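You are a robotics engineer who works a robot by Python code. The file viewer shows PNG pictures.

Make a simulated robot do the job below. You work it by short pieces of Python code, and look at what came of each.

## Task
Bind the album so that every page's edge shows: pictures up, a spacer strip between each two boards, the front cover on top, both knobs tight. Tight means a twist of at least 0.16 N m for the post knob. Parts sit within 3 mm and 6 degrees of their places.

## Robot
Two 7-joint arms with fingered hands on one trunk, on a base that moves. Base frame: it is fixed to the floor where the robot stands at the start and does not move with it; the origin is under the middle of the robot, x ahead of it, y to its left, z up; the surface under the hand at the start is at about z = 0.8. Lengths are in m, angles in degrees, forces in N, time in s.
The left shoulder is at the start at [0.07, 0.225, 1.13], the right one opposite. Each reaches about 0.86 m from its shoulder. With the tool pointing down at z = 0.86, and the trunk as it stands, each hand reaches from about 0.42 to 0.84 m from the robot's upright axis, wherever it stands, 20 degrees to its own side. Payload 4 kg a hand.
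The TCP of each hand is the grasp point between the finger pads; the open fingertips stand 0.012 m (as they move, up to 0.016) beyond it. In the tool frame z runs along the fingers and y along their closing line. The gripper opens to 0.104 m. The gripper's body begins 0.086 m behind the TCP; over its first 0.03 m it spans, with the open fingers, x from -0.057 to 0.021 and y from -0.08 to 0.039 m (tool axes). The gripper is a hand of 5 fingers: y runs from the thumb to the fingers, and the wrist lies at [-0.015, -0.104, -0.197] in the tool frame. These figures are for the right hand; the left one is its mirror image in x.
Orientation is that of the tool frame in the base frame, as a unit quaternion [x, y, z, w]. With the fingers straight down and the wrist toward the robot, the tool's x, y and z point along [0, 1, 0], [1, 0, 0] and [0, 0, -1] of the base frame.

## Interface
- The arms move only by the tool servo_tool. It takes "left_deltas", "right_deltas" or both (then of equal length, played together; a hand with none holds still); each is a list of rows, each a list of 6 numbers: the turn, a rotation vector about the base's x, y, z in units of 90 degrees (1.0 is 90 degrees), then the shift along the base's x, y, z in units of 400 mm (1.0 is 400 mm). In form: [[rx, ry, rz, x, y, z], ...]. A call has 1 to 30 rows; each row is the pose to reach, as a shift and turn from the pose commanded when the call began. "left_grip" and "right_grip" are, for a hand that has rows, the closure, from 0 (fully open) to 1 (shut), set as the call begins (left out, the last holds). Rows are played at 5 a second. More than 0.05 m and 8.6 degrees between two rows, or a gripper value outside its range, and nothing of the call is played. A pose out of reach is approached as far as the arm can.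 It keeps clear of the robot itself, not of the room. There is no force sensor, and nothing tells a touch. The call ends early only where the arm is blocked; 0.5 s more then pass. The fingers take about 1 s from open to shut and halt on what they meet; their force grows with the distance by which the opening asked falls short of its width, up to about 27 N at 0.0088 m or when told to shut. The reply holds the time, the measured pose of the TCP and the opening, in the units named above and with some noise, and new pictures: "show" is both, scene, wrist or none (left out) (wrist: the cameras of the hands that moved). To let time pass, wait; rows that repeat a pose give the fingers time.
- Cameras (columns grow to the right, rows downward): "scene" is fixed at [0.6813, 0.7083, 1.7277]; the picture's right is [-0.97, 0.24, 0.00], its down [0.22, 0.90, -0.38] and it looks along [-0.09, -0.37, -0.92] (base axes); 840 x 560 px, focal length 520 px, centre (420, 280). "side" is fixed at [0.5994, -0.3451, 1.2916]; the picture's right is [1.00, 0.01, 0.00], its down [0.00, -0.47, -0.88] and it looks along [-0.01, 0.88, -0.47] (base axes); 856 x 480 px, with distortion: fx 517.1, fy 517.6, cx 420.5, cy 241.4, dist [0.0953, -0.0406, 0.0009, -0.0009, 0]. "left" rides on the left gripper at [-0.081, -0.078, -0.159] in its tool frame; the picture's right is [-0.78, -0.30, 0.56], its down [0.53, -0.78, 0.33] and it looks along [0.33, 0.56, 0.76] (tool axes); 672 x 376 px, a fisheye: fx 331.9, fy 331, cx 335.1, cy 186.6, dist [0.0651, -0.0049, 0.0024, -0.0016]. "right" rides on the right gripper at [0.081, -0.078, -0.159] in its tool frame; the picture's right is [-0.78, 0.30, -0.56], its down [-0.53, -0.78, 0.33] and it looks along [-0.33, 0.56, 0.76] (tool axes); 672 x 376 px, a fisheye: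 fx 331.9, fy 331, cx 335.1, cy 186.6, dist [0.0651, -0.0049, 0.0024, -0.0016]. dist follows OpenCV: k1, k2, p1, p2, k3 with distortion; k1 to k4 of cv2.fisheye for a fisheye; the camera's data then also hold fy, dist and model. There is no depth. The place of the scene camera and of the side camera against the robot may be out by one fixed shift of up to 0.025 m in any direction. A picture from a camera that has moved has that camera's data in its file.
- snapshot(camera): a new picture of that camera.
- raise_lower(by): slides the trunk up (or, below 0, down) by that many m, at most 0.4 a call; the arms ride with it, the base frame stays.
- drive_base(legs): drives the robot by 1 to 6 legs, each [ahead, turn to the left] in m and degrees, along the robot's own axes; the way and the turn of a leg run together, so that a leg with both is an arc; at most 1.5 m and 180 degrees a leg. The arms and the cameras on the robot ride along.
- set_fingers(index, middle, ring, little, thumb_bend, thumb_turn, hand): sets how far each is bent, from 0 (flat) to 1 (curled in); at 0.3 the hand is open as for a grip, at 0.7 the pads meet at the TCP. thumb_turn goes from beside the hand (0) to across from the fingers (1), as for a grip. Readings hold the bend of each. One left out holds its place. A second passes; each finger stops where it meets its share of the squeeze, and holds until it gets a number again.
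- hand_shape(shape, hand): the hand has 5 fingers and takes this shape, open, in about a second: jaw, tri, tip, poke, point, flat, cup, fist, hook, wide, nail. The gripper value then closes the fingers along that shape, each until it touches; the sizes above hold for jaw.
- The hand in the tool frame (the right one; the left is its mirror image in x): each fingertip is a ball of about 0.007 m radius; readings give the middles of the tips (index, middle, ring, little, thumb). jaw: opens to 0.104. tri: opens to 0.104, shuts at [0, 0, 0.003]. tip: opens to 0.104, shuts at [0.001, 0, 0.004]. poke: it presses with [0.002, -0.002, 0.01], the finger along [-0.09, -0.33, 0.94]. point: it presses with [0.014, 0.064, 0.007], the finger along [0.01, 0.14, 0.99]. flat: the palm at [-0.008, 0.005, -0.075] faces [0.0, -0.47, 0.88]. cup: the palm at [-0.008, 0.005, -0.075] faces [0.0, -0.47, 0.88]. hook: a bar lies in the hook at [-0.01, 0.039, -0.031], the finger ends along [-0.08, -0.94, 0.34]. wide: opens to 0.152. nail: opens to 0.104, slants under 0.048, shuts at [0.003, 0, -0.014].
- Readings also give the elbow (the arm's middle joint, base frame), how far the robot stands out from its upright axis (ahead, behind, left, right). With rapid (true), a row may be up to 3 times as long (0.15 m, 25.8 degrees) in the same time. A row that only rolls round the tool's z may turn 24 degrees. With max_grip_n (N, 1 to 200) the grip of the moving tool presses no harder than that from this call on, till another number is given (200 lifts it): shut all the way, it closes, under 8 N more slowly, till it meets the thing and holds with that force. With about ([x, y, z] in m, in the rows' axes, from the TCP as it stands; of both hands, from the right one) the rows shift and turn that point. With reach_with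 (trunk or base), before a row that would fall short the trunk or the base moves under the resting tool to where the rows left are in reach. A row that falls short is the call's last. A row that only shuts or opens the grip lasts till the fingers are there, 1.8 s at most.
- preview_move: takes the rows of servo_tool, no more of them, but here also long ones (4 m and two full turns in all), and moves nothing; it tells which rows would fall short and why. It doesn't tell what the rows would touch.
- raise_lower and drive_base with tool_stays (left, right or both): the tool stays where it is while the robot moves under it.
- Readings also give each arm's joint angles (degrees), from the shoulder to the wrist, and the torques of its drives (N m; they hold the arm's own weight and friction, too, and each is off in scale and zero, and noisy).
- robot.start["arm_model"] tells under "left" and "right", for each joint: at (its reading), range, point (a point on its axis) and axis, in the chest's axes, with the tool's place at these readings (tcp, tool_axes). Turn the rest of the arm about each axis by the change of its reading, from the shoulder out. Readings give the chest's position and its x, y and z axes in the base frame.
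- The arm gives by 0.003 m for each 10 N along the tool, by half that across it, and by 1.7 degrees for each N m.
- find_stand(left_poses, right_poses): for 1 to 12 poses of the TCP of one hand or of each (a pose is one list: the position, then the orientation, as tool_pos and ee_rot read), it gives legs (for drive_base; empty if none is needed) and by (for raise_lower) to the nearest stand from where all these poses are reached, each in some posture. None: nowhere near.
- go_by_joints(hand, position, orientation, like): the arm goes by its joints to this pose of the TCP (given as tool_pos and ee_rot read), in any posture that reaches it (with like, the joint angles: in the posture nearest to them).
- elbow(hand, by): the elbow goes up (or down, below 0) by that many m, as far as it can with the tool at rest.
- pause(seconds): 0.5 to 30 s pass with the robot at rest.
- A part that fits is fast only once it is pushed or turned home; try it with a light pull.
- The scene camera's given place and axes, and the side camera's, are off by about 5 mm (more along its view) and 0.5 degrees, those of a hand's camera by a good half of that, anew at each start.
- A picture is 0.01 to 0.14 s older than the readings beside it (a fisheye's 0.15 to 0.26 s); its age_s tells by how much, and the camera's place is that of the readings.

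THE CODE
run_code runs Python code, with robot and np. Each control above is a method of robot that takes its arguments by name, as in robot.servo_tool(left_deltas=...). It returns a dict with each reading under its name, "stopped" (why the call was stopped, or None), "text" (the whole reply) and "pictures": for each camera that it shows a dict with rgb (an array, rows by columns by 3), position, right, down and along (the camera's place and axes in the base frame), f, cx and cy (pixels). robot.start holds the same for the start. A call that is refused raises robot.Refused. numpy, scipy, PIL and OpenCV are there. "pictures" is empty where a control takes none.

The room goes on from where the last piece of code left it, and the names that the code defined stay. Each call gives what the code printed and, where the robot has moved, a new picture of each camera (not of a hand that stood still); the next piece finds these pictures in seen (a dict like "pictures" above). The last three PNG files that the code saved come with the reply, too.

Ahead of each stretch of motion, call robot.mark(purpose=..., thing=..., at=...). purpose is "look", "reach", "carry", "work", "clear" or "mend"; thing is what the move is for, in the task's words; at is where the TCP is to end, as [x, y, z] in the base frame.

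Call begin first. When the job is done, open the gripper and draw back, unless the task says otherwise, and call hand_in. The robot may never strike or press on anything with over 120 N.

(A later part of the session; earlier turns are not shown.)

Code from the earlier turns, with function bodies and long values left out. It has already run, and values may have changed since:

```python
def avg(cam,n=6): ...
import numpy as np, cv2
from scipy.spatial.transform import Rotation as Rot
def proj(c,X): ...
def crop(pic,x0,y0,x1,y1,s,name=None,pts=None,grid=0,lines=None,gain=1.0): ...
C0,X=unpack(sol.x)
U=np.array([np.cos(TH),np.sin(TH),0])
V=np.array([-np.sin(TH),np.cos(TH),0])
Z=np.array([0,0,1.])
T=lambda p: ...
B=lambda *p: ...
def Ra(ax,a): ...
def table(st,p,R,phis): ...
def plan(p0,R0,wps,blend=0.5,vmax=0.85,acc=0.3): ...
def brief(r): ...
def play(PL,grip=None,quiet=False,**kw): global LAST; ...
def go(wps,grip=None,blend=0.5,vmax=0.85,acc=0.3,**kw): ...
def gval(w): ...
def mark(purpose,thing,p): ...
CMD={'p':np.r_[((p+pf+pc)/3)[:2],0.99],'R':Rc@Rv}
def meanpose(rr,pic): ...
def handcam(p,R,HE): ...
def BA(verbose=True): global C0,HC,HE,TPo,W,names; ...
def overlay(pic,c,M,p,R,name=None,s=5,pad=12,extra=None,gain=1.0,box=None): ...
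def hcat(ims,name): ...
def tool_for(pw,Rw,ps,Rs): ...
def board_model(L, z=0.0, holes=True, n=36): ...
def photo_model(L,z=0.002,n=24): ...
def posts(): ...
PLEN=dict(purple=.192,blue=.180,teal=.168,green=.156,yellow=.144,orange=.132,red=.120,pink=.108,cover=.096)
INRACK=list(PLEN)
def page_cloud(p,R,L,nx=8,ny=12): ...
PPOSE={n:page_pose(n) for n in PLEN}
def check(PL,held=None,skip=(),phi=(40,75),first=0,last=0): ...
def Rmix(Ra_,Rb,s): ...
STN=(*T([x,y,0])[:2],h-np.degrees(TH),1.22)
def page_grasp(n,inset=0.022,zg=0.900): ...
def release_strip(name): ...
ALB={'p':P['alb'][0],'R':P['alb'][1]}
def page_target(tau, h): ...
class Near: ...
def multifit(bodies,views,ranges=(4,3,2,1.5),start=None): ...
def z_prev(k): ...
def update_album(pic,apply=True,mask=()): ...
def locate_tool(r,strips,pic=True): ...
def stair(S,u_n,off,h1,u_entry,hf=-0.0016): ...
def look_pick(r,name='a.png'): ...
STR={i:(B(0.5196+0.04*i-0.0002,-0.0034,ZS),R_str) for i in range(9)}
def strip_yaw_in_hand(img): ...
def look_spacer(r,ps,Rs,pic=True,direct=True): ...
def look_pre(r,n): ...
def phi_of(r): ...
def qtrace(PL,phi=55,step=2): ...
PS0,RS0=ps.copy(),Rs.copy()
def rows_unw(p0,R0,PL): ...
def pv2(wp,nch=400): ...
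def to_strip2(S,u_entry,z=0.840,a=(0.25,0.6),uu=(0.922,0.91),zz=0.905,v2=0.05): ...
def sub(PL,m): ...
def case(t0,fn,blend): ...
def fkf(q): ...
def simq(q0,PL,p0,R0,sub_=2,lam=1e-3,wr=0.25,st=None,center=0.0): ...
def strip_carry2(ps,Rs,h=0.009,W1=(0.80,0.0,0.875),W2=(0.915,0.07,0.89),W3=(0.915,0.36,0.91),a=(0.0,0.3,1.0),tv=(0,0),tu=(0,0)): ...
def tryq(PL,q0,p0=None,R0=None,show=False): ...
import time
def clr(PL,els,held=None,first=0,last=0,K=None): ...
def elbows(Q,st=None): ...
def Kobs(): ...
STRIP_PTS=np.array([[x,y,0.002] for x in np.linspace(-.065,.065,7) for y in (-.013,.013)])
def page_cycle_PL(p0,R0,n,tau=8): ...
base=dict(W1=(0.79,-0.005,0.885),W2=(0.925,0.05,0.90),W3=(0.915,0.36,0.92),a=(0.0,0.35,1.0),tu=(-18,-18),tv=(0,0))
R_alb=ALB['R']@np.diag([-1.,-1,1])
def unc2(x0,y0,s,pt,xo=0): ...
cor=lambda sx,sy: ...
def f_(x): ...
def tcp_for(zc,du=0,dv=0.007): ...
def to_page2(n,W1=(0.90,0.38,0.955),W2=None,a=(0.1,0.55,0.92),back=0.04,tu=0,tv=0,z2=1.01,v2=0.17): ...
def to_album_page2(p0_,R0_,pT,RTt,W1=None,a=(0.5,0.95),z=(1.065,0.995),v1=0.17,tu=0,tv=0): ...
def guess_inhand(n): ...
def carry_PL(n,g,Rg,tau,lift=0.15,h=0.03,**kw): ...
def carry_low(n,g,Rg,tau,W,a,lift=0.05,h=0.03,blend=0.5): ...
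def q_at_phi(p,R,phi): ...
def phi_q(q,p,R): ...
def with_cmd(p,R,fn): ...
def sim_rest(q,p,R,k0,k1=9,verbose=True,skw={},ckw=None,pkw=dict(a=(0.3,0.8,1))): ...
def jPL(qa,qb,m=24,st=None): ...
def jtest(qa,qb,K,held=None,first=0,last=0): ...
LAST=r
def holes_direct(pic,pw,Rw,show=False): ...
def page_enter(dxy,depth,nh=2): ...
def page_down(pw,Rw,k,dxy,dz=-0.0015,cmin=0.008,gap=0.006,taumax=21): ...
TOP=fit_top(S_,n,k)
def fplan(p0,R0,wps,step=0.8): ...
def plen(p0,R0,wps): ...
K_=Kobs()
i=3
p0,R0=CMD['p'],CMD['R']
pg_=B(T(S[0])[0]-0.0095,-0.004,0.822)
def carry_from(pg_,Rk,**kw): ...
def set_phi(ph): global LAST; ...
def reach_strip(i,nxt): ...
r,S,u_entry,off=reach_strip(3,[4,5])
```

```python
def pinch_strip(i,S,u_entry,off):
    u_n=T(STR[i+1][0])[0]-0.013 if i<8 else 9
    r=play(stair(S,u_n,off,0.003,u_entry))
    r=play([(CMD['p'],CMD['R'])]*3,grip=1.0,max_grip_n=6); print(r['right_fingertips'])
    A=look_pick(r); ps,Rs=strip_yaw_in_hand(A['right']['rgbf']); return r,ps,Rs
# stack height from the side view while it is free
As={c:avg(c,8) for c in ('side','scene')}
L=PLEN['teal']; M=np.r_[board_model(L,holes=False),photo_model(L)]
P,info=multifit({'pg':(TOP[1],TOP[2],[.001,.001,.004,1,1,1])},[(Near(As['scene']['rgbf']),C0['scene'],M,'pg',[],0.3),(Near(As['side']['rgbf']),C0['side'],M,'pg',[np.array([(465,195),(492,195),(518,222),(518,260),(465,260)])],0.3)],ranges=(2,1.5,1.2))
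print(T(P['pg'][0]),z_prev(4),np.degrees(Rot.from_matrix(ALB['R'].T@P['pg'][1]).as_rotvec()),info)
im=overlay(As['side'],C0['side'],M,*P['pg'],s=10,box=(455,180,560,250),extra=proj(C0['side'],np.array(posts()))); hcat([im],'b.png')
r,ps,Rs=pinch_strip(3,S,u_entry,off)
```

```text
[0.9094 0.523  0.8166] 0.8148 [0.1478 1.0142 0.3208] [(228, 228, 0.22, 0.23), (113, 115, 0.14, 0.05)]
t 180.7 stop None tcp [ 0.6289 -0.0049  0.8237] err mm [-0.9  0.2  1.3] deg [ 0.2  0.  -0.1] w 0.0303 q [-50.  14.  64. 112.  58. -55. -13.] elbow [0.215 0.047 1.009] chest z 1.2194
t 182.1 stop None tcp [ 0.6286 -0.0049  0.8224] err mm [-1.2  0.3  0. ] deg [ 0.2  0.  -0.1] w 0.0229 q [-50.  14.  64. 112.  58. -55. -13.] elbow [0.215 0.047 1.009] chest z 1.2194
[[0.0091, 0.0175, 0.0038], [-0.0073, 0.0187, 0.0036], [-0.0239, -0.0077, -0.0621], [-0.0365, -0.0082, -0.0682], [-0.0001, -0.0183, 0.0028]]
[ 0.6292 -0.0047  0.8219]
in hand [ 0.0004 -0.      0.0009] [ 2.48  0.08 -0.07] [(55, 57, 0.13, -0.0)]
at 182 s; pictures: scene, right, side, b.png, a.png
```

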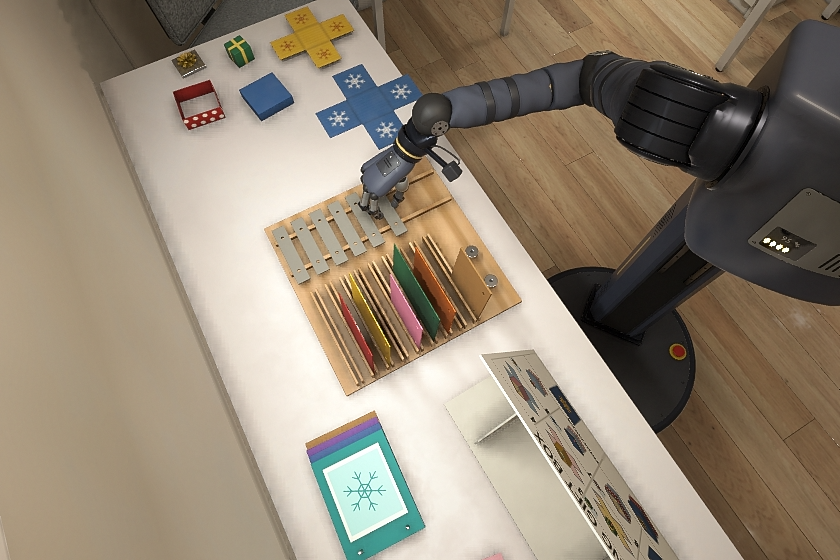

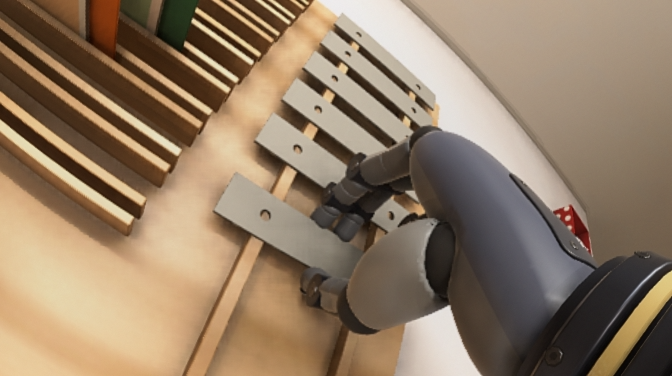

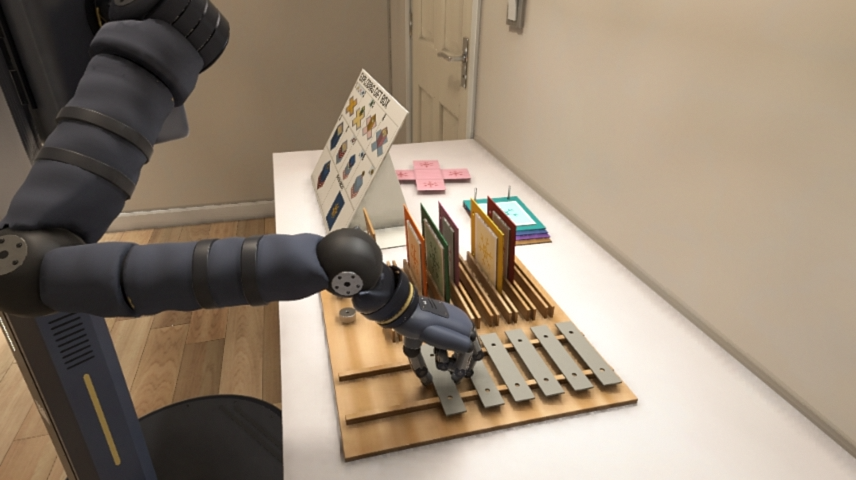

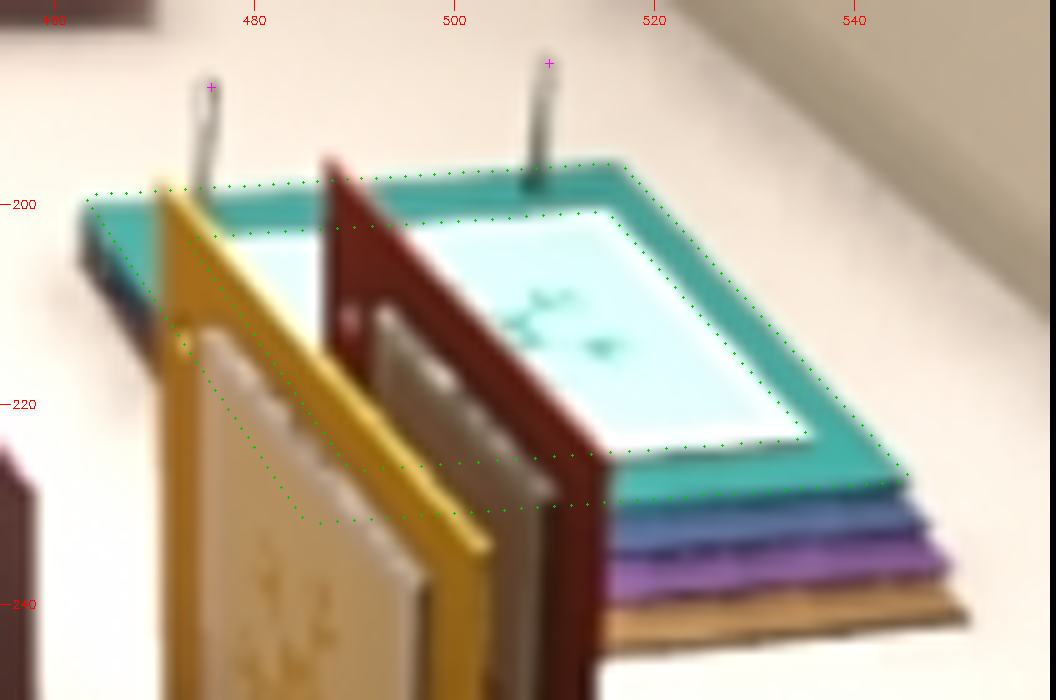

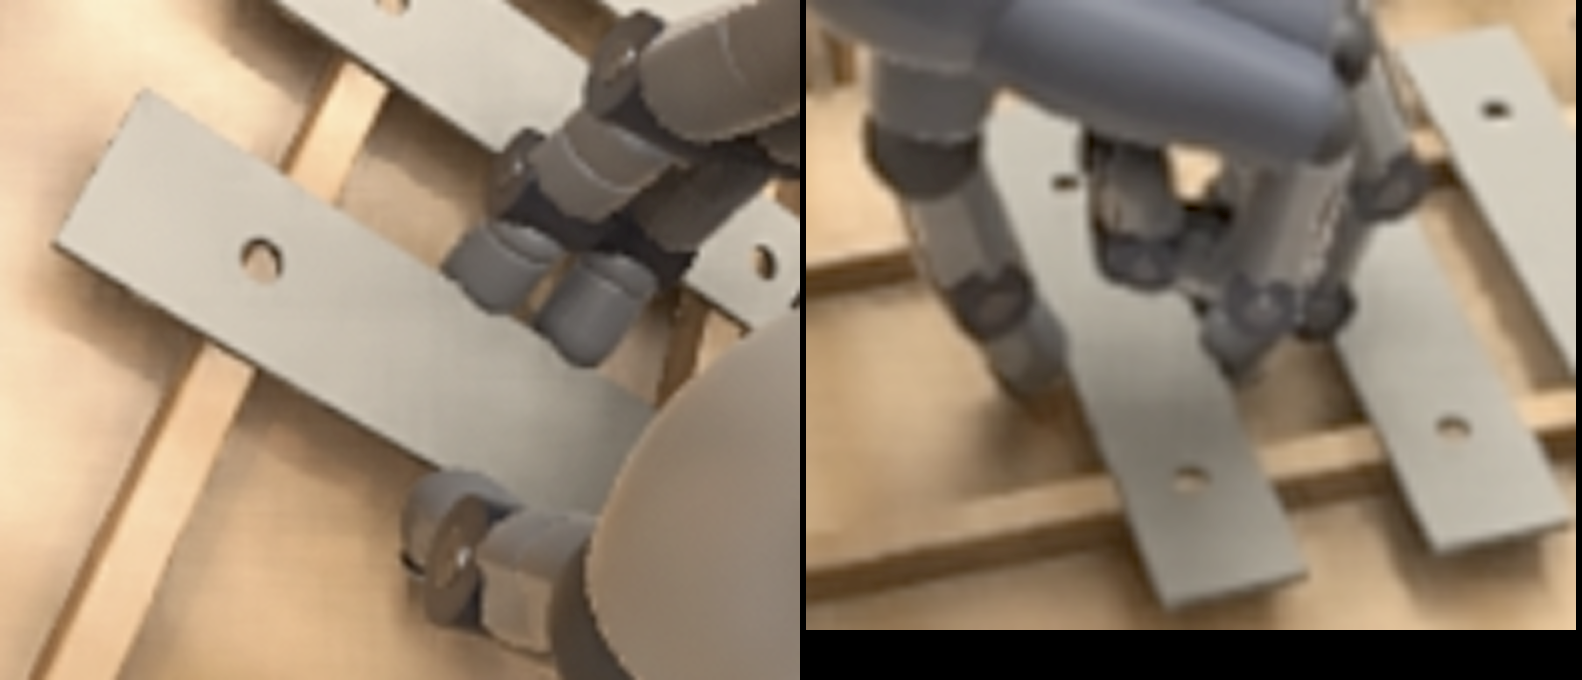

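```python
TS=0.0023
def carry_strip(ps,Rs,h=0.007,dry=False,**d):
    global R_alb
    R_alb=ALB['R']@np.diag([-1.,-1,1]); u=T(CMD['p'])[0]
    kw={**dict(tu=(0,0),tv=(0,0),a=(0.03,0.45,1.0),W1=(max(0.80,u+0.03),-0.005,0.885),W2=(0.905,0.05,0.90),W3=(0.912,0.36,0.915)),**d}
    wp=strip_carry2(ps,Rs,h=h,**kw); PL=plan(CMD['p'],CMD['R'],wp,blend=0.45); rs_=tryq(PL,LAST['right_joint angles']); o=rs_[1][0]; c=clr(PL,elbows(o),STRIP_PTS,3,4,Kobs())
    print(len(PL),[np.round(x[0][-1]).astype(int).tolist() for x in rs_],'maxq2',round(o[:,1].max()),{k_:v for k_,v in c.items() if v[0]<0.05})
    if dry: return PL
    assert all(x[0][:,1].max()<84 for x in rs_) and min(v[0] for v in c.values())>0.014
    mark('carry','spacer strip',wp[-1][0]); return play(PL+[PL[-1]]*3)
r=carry_strip(ps,Rs)
pw,Rw,A=look_spacer(r,ps,Rs)
```

```text
25 [[51, 31, -25, 46, 72, -71, -62], [51, 31, -24, 46, 72, -72, -62], [50, 30, -22, 46, 70, -72, -63]] maxq2 65 {'hand-strips': (0.028, 3), 'held-rack': (0.043, 3), 'held-strips': (0.038, 3)}
t 187.8 stop None tcp [0.9084 0.5246 0.8547] err mm [-0.6  0.7 -0.8] deg [ 0.2  0.  -0.1] w 0.0233 q [ 51.  30. -22.  46.  71. -72. -63.] elbow [0.637 0.274 1.05 ] chest z 1.2194
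[(49, 56, 0.15, -0.0), (29, 29, 0.03, 0.07), (70, 71, 0.09, 0.06), (74, 75, 0.08, -0.03), -0.0005] tool-cmd [ 0.   1.2 -2.2]
 strip [ 0.38 -1.03 -0.25] holes [[-0.84, 1.09, 3.61], [-0.86, 0.73, 5.02]] in hand [ 0.0006 -0.0011  0.0004] [ 2.32 -0.9  -0.04]
 direct: score 43 post seen off by [0.06 3.97] -> hole0 [-0.9  -2.88]
at 188 s; pictures: scene, right, side, a.png
```

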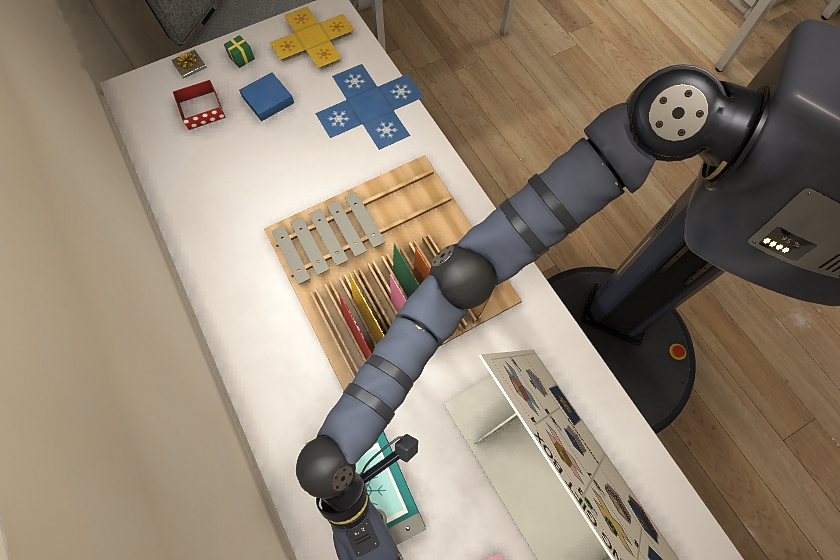

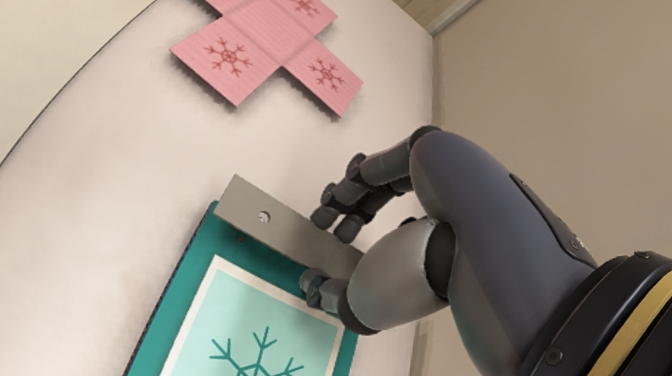

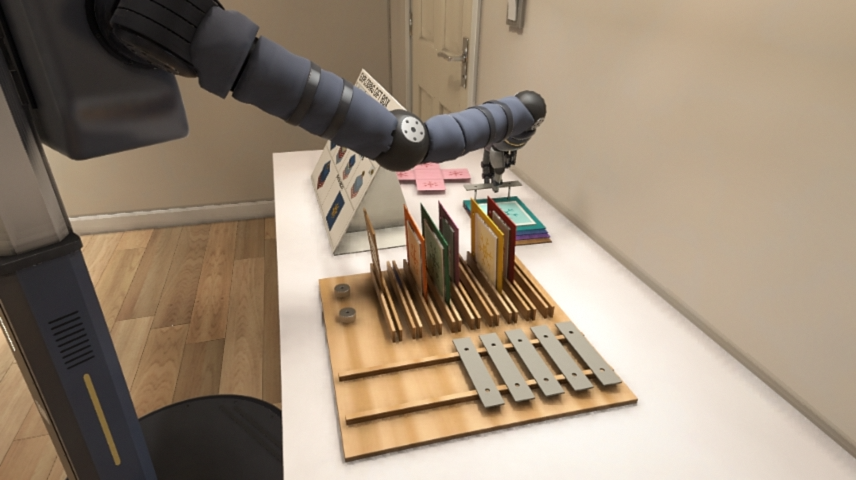

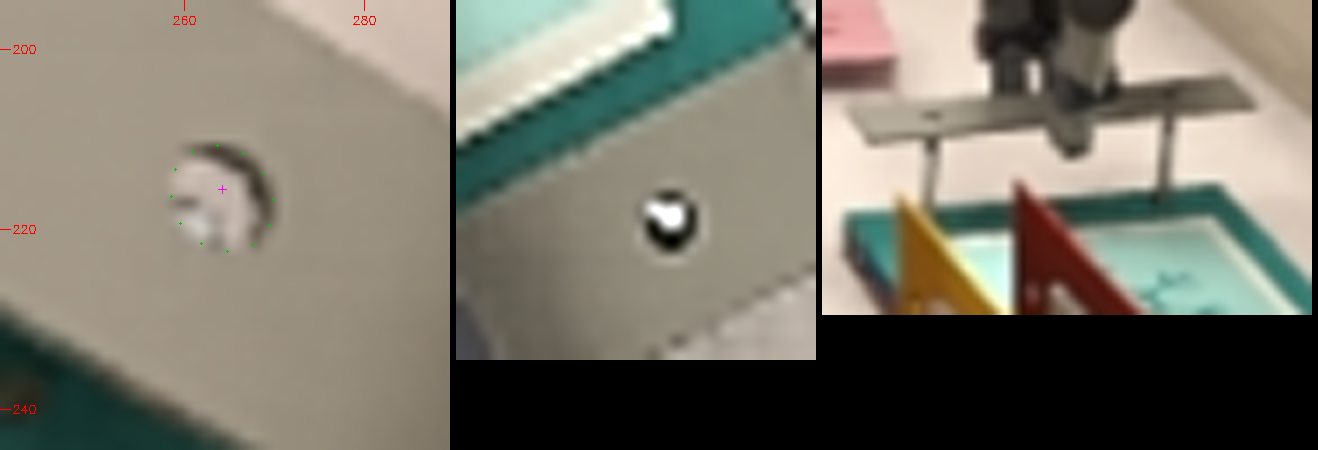

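```python
k=4
r=page_enter((-0.05,-0.75),0.013)
pw,Rw,A=look_spacer(r,ps,Rs)
```

```text
t 189.9 stop None tcp [0.9086 0.5237 0.8429] err mm [-0.4  0.5  0.4] deg [-0.   0.2 -0.1] w 0.0233 q [ 50.  30. -22.  44.  71. -71. -64.] elbow [0.638 0.275 1.05 ] chest z 1.2194
[(50, 56, 0.21, 0.08), (29, 29, 0.05, 0.09), (68, 71, 0.15, -0.02), (63, 64, 0.09, 0.19), 0.0003] tool-cmd [-0.7  0.8 -0.2]
 strip [ 0.5  -0.96 -0.24] holes [[-1.45, 0.21, -8.05], [-1.46, -0.14, -6.75]] in hand [ 0.0004 -0.0008  0.0011] [ 1.85 -0.96 -0.02]
at 190 s; pictures: scene, right, side, a.png
```

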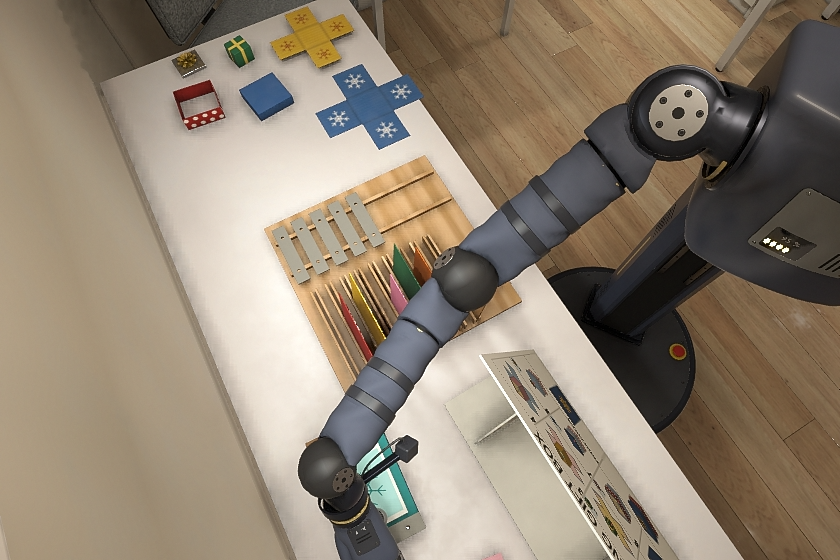

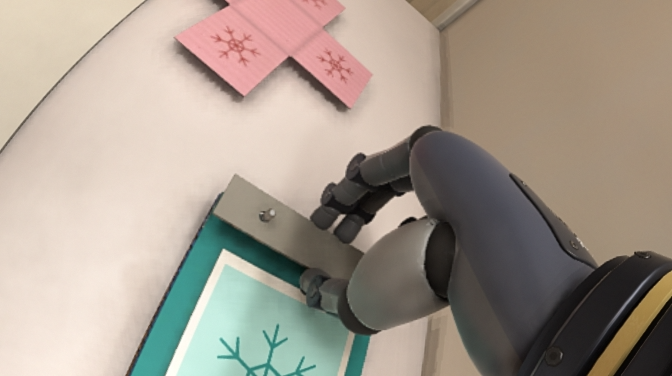

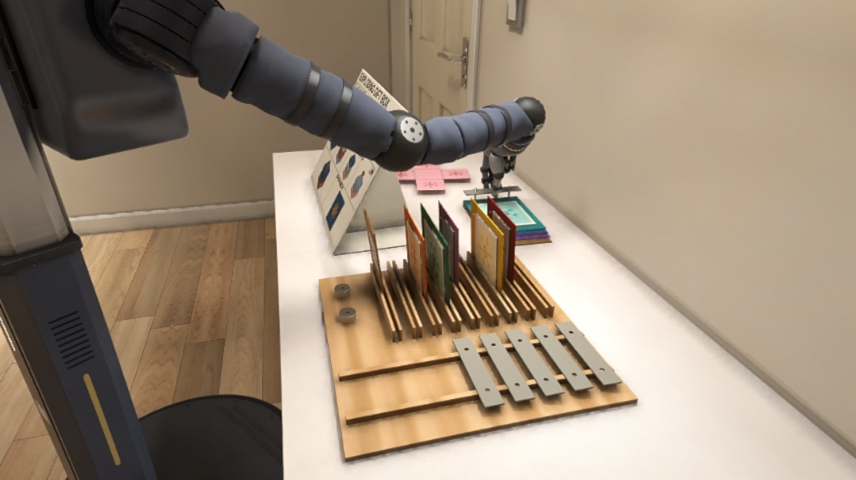

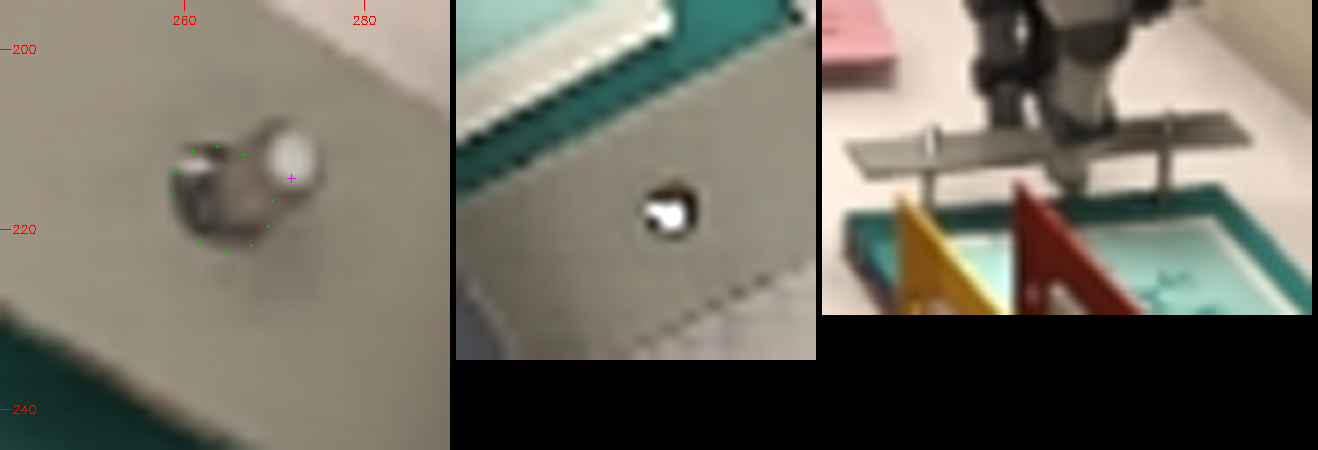

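```python
def finish_strip(pw,k,dxy=(0,0)):
    dz=(z_prev(k)+0.0155)-pw[2]
    if dz<-0.001: r=go([(CMD['p']+dz*Z+ALB['R']@np.array([dxy[0],dxy[1],0])/1000,CMD['R'],0.15)])
    r=release_strip('spacer strip')
    hcat([crop(avg('side',4),460,160,540,230,7),crop(avg('right',3),180,150,400,330,3),crop(avg('scene',4),330,480,440,560,6)],'a.png'); return r
r=finish_strip(pw,k,(0.45,0)); print(phi_of(r))
```

```text
t 190.7 stop None tcp [0.9086 0.5233 0.8322] err mm [-0.8  0.2 -0.3] deg [-0.   0.2 -0.1] w 0.0233 q [ 50.  29. -22.  42.  71. -70. -66.] elbow [0.638 0.279 1.048] chest z 1.2194
t 192.9 stop None tcp [0.9101 0.5233 0.8859] err mm [0.7 0.2 0.9] deg [-0.   0.2 -0.1] w 0.0328 q [ 52.  32. -22.  49.  70. -75. -59.] elbow [0.64  0.266 1.057] chest z 1.2194
37.0
at 193 s; pictures: scene, right, side, a.png
```

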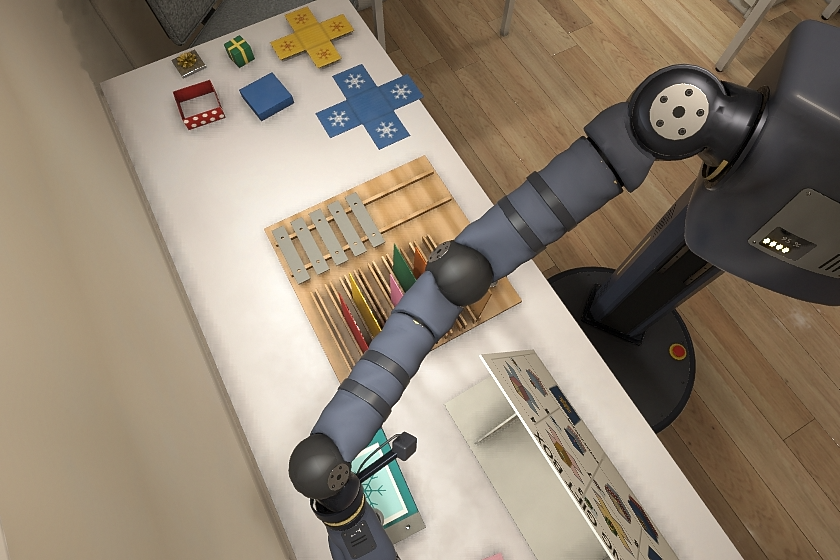

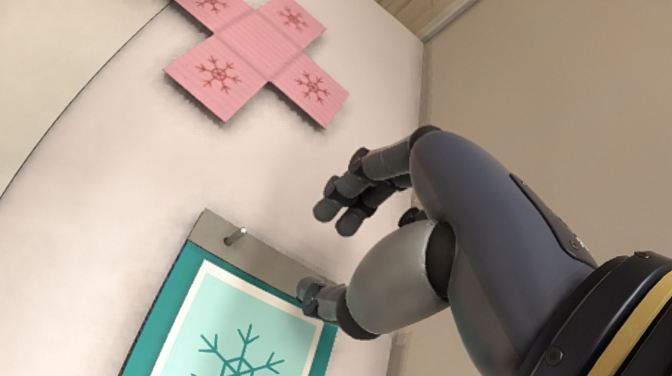

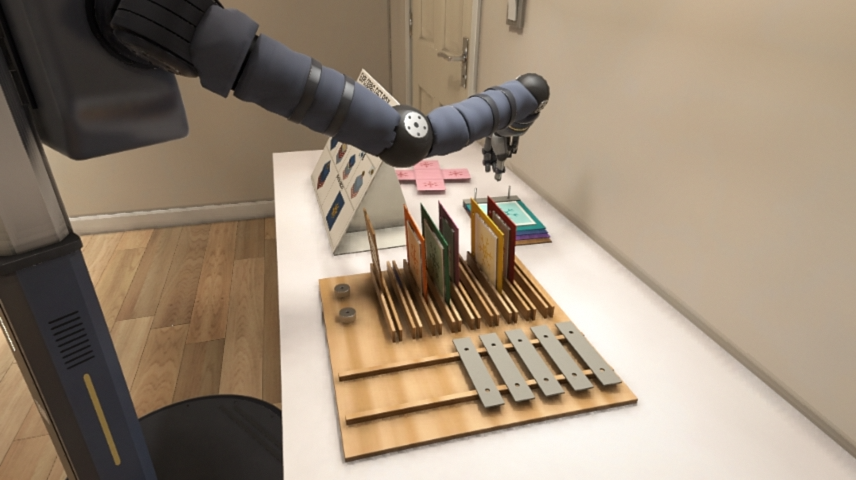

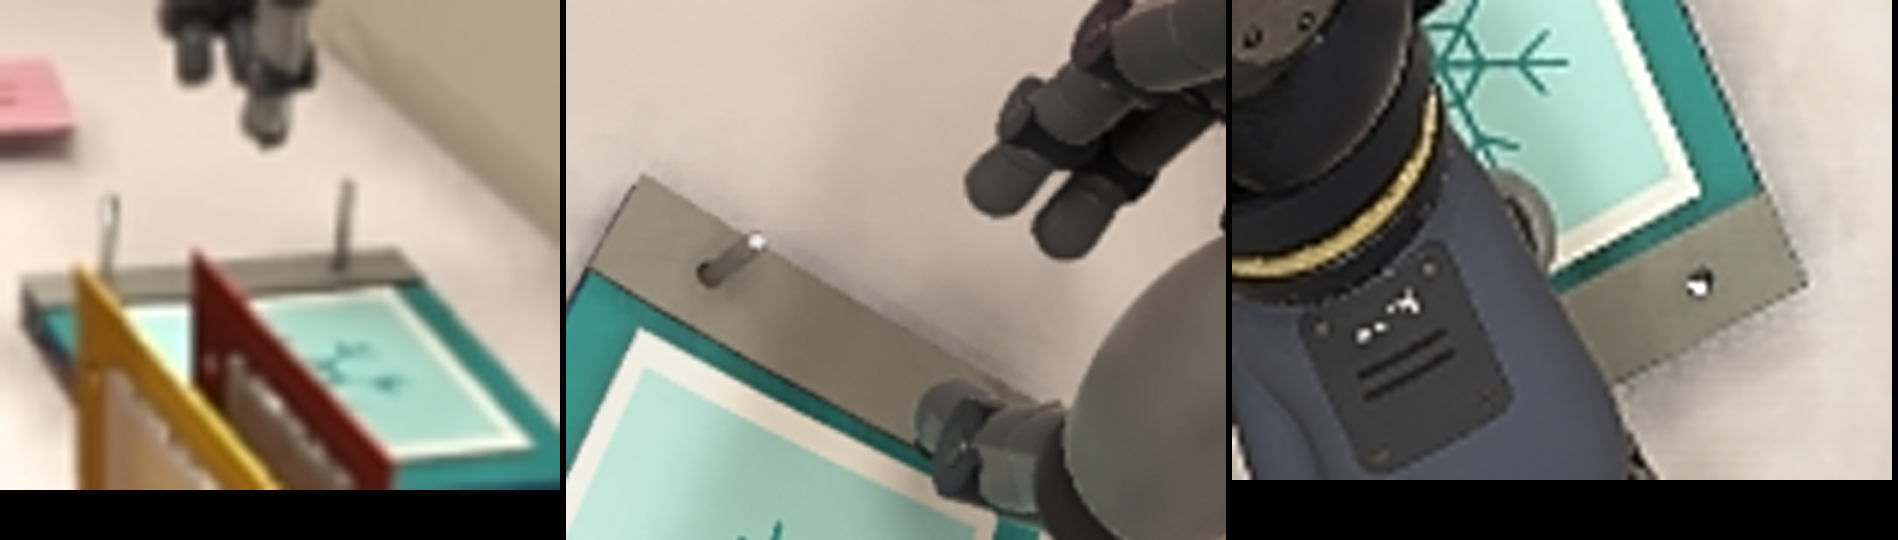

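```python
def fingers_model(w):
    h=(w-0.004)/2; F=[]
    for x in (0.009,-0.009):
        pts=np.array([[x,.0085+h,.004,.0072],[x,.021+.95*h,-.004,.008],[x,.037+.8*h,-.031,.0085]])
        F+=list(np.linspace(pts[0],pts[1],4))+list(np.linspace(pts[1],pts[2],5))
    th=np.array([[0,-.0095-h,.003,.0078],[0,-.019-.9*h,-.014,.0095],[0,-.03-.6*h,-.04,.011]])
    return np.array(F),np.r_[np.linspace(th[0],th[1],4),np.linspace(th[1],th[2],4)]
def pick_clear(n,w,du=0.0,inset=0.022):
    g,Rg=page_grasp(n,inset=inset); g=g+du*U; F,Th=fingers_model(w); out={}
    for m in INRACK:
        p,R=PPOSE[m]; L=PLEN[m]
        for nm,S_ in (('fingers',F),('thumb',Th)):
            X=(g+S_[:,:3]@Rg.T-p)@R; d=[]
            for lo,hi in (([-.065,.013-L,-.002],[.065,.013,0]),([-.05,.031-L,0],[.05,-.018,.0025])):
                d.append((np.linalg.norm(np.maximum(np.maximum(np.array(lo)-X,X-np.array(hi)),0),axis=1)-S_[:,3]).min())
            if min(d)<0.015: out[nm+'-'+m]=round(min(d)*1000,1)
    return out
n='green';k=4
for w,du in [(0.033,0),(0.02,0),(0.02,0.002),(0.016,0),(0.016,0.001)]: print(w,du,pick_clear('green',w,du))
for w,du in [(0.02,0),(0.02,-0.003),(0.016,0),(0.016,-0.002)]: print('yellow',w,du,pick_clear('yellow',w,du))
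def plan_page(n,tau,du=0.0,pkw=dict(a=(0.3,0.8,1)),ckw={},carry=None):
    g,Rg=page_grasp(n); g=g+du*U; wp=to_page2(n,**pkw); wp=wp[:-3]+[(w[0]+du*U,)+tuple(w[1:]) for w in wp[-3:]]
    PL=plan(CMD['p'],CMD['R'],wp,blend=0.55); rs_=tryq(PL,LAST['right_joint angles']); o=rs_[2][0]; c=clr(PL,elbows(o),None,1,5,Kobs())
    print('reach',len(PL),[np.round(x[0][-1]).astype(int).tolist() for x in rs_],'phi',phi_q(o[-1],*PL[-1]),{k_:v for k_,v in c.items() if v[0]<0.04})
    print('  last rows (tool frame, mm)',[np.round(Rg.T@(p-g)*1000).astype(int).tolist() for p,R in PL[-7:]])
    INRACK.remove(n); K2=Kobs(); INRACK.append(n); held=page_cloud(*guess_inhand(n),PLEN[n],6,6)
    P1,P2=carry(g,Rg) if carry else carry_PL(n,g,Rg,tau,h=0.025,**ckw); rs_=tryq(P1+P2,o[-1],g,Rg); o2=rs_[2][0]; c=clr(P2,elbows(o2[len(P1):]),held,0,0,K2)
    print('carry',len(P1),len(P2),[np.round(x[0][-1]).astype(int).tolist() for x in rs_],'maxq2',[round(x[0][:,1].max()) for x in rs_],'phi',phi_q(o2[-1],*P2[-1]),{k_:v for k_,v in c.items() if v[0]<0.04})
    return PL
PL=plan_page('green',8,0.001)
```

```text
0.033 0 {'fingers-green': np.float64(13.8), 'thumb-green': np.float64(13.7), 'thumb-orange': np.float64(-3.9)}
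0.02 0 {'fingers-green': np.float64(7.3), 'thumb-green': np.float64(7.2), 'thumb-orange': np.float64(0.5)}
0.02 0.002 {'fingers-green': np.float64(9.3), 'thumb-green': np.float64(5.2), 'thumb-orange': np.float64(2.2)}
0.016 0 {'fingers-green': np.float64(5.3), 'thumb-green': np.float64(5.2), 'thumb-orange': np.float64(2.2)}
0.016 0.001 {'fingers-green': np.float64(6.3), 'thumb-green': np.float64(4.2), 'thumb-orange': np.float64(3.1)}
yellow 0.02 0 {'fingers-yellow': np.float64(7.3), 'thumb-yellow': np.float64(7.2), 'fingers-red': np.float64(-1.9)}
yellow 0.02 -0.003 {'fingers-yellow': np.float64(4.3), 'thumb-yellow': np.float64(10.2), 'fingers-red': np.float64(-0.6)}
yellow 0.016 0 {'fingers-yellow': np.float64(5.3), 'thumb-yellow': np.float64(5.2), 'fingers-red': np.float64(-1.2)}
yellow 0.016 -0.002 {'fingers-yellow': np.float64(3.3), 'thumb-yellow': np.float64(7.2), 'fingers-red': np.float64(-0.0)}
reach 22 [[-26, 17, 62, 79, 124, -82, -11], [-26, 17, 62, 79, 124, -82, -11], [-23, 15, 65, 79, 120, -84, -9]] phi 38.0 {'hand-rack': (0.025, 16)}
  last rows (tool frame, mm) [[73, 47, -32], [56, 17, -52], [30, 4, -50], [11, 1, -35], [4, 0, -22], [1, 0, -7], [0, 0, 0]]
carry 8 21 [[-65, 117, 24, 77, 162, -36, 96], [-64, 117, 23, 77, 164, -35, 95], [38, 53, -27, 52, 99, -73, 106]] maxq2 [117, 117, 78] phi 63.0 {'hand-wall': (0.026, 20), 'held-rack': (0.025, 2), 'held-posts': (0.024, 20)}
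at 193 s; pictures: none, as the robot has not moved
```

```python
def carry_wps(n,g,Rg,tau,x,h=0.025):
    upv=PPOSE[n][1][:,0]; ppn,Rpn=guess_inhand(n); pT,RTt=tool_for(*page_target(tau,h),ppn,Rpn)
    w=[(g+0.03*upv,Rg,0.3),(g+x[0]*upv+0.008*U,Rg)]
    return w+[(B(x[1],x[2],x[3]),Ra(U,x[9])@Ra(Z,x[10])@Rmix(Rg,RTt,x[4])),(B(x[5],x[6],x[7]),Rmix(Rg,RTt,x[8])),(pT,RTt,0.6)]
def carry_from_x(n,g,Rg,tau,x,blend=0.6):
    w=carry_wps(n,g,Rg,tau,x); return plan(g,Rg,w[:2],blend=0.2),plan(*w[1][:2],w[2:],blend=blend,vmax=0.75)
def opt(f,x0,sig,secs=30,seed=0):
    rng=np.random.default_rng(seed); t0=time.time(); x=np.array(x0,float); fx=f(x); s=1.0; it=0
    while time.time()-t0<secs:
        y=x+s*np.array(sig)*rng.normal(size=len(x))*(rng.random(len(x))<0.5); fy=f(y); it+=1
        if fy[0]<fx[0]: x,fx=y,fy; s=min(s*1.3,2)
        else: s=max(s*0.95,0.2)
    print(it,'evals',fx,np.round(x,3).tolist()); return x
def opt_carry(n,g,Rg,tau,qg,x0,secs=35,q2lim=70):
    INRACK.remove(n) if n in INRACK else None; K2=Kobs(); INRACK.append(n); held=page_cloud(*guess_inhand(n),PLEN[n],6,6)
    def f(x):
        w=carry_wps(n,g,Rg,tau,x); PL=fplan(g,Rg,w[1:]); o,e=simq(qg,PL,g,Rg,lam=0.02,sub_=1); m=len(fplan(g,Rg,w[1:2]))
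        c=clr(PL[m-1:-1],elbows(o[m-1:-1]),held,0,0,K2); pen=sum(max(0,(0.024 if not k_.endswith('posts') else 0.015)-v[0]) for k_,v in c.items())*600
        L=plen(g,Rg,w); return L+pen+0.5*max(0,o[:,1].max()-q2lim)+0.05*o[-1,1]+200*max(0,e-0.003)+0.3*max(0,-108-o[:,5].min())+0.2*max(0,25-o[:,3].min()),round(L,1),round(pen,1),round(o[:,1].max()),np.round(o[-1]).tolist()
    return opt(f,x0,[.01,.02,.03,.015,.1,.01,.02,.015,.1,5,5],secs)
g,Rg=page_grasp('green'); g=g+0.001*U
qg=np.array([-26,17,62,79,124,-82,-11.])
xg=opt_carry('green',g,Rg,8,qg,[0.155,0.85,0.25,1.055,0.2,0.92,0.37,1.0,0.8,0,0])
```

```text
790 evals (np.float64(17.456225501307323), np.float64(14.7), 0, 70, [38.0, 54.0, -31.0, 53.0, 103.0, -71.0, 106.0]) [0.15, 0.835, 0.225, 1.072, 0.271, 0.921, 0.357, 0.962, 0.615, 1.754, -2.643]
at 193 s; pictures: none, as the robot has not moved
```

```python
def reach_pre(n,du,w,pkw=dict(a=(0.3,0.8,1)),back=0.04,inset=0.022):
    g,Rg=page_grasp(n,inset=inset); g0=page_grasp(n)[0]; g=g+du*U; d=g-g0; wp=to_page2(n,back=back,**pkw)[:-1]; wp=wp[:-2]+[(w_[0]+d,)+tuple(w_[1:]) for w_ in wp[-2:]]
    PL=plan(CMD['p'],CMD['R'],wp,blend=0.55); rs_=tryq(PL,LAST['right_joint angles']); o=rs_[2][0]; c=clr(PL,elbows(o),None,1,3,Kobs())
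    print('reach',len(PL),[np.round(x[0][-1]).astype(int).tolist() for x in rs_],{k_:v for k_,v in c.items() if v[0]<0.04})
    assert all(x[0][:,1].max()<84 for x in rs_) and min(v[0] for v in c.values())>0.012
    mark('reach',n+' page' if n!='cover' else 'front cover',g); r=play(PL+[PL[-1]]*3,grip=gval(w)); print(r['right_fingertips']); return r,g,Rg
r,g,Rg=reach_pre('green',0.001,0.0175)
A=look_pre(r,n)
update_album(avg('scene',8)); ALB['p']=ALB['p']+0.00015*V
def tips_in_side(r,A,names,name='b.png'):
    tp=meanpose(r,A['right']); tips=tp[0]+np.array(r['right_fingertips'])[[0,1,4]]@tp[1].T; print('tips',np.round(T(tips),4).tolist())
    for m in names:
        p,R=PPOSE[m]; x=(0.9-p[2])/R[2,0]; print(m,'face at z=.9',np.round(T(p+R@np.array([x,0.013-PLEN[m],0])),4))
    uv=proj(C0['scene'],tips).mean(0).astype(int); box=(uv[0]-35,uv[1]-25,uv[0]+45,uv[1]+55); M=np.concatenate([np.c_[PPOSE[m][0]+board_model(PLEN[m],holes=False)[:,:3]@PPOSE[m][1].T,np.zeros((len(board_model(PLEN[m],holes=False)),7))] for m in names])
    hc=handcam(*tp,HE)
    hcat([overlay(A['scene'],C0['scene'],M,np.zeros(3),np.eye(3),s=9,box=box,extra=proj(C0['scene'],tips)),overlay(A['right'],hc,M,np.zeros(3),np.eye(3),s=4,box=(180,170,380,340),extra=proj(hc,tips))],name)
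tips_in_side(r,A,['green','orange'])
```

```text
reach 21 [[-26, 22, 65, 71, 126, -86, -13], [-26, 22, 65, 71, 126, -86, -13], [-23, 20, 68, 71, 122, -89, -11]] {'hand-rack': (0.025, 17)}
t 197.8 stop None tcp [0.6813 0.1106 0.8997] err mm [ 0.3  1.3 -0.3] deg [-0.1 -0.   0. ] w 0.0178 q [-28.  21.  63.  72. 128. -85. -14.] elbow [0.324 0.078 0.948] chest z 1.2192
[[0.0084, 0.0158, 0.0043], [-0.0092, 0.0162, 0.0043], [-0.0254, -0.0069, -0.0567], [-0.0375, -0.0085, -0.0624], [0.0, -0.0171, 0.0028]]
blobs [0.9093 0.5232 0.8476] -3.59 gap 0.0802 | with edge [0.9093 0.5229 0.8028] -3.61 [(46, 46, 0.08, 0.22)]
tips [[0.6963, 0.1148, 0.9085], [0.6979, 0.1148, 0.891], [0.664, 0.1133, 0.898]]
green face at z=.9 [0.68   0.1273 0.9   ]
orange face at z=.9 [0.65   0.1513 0.9   ]
at 198 s; pictures: scene, right, side, a.png, b.png
```

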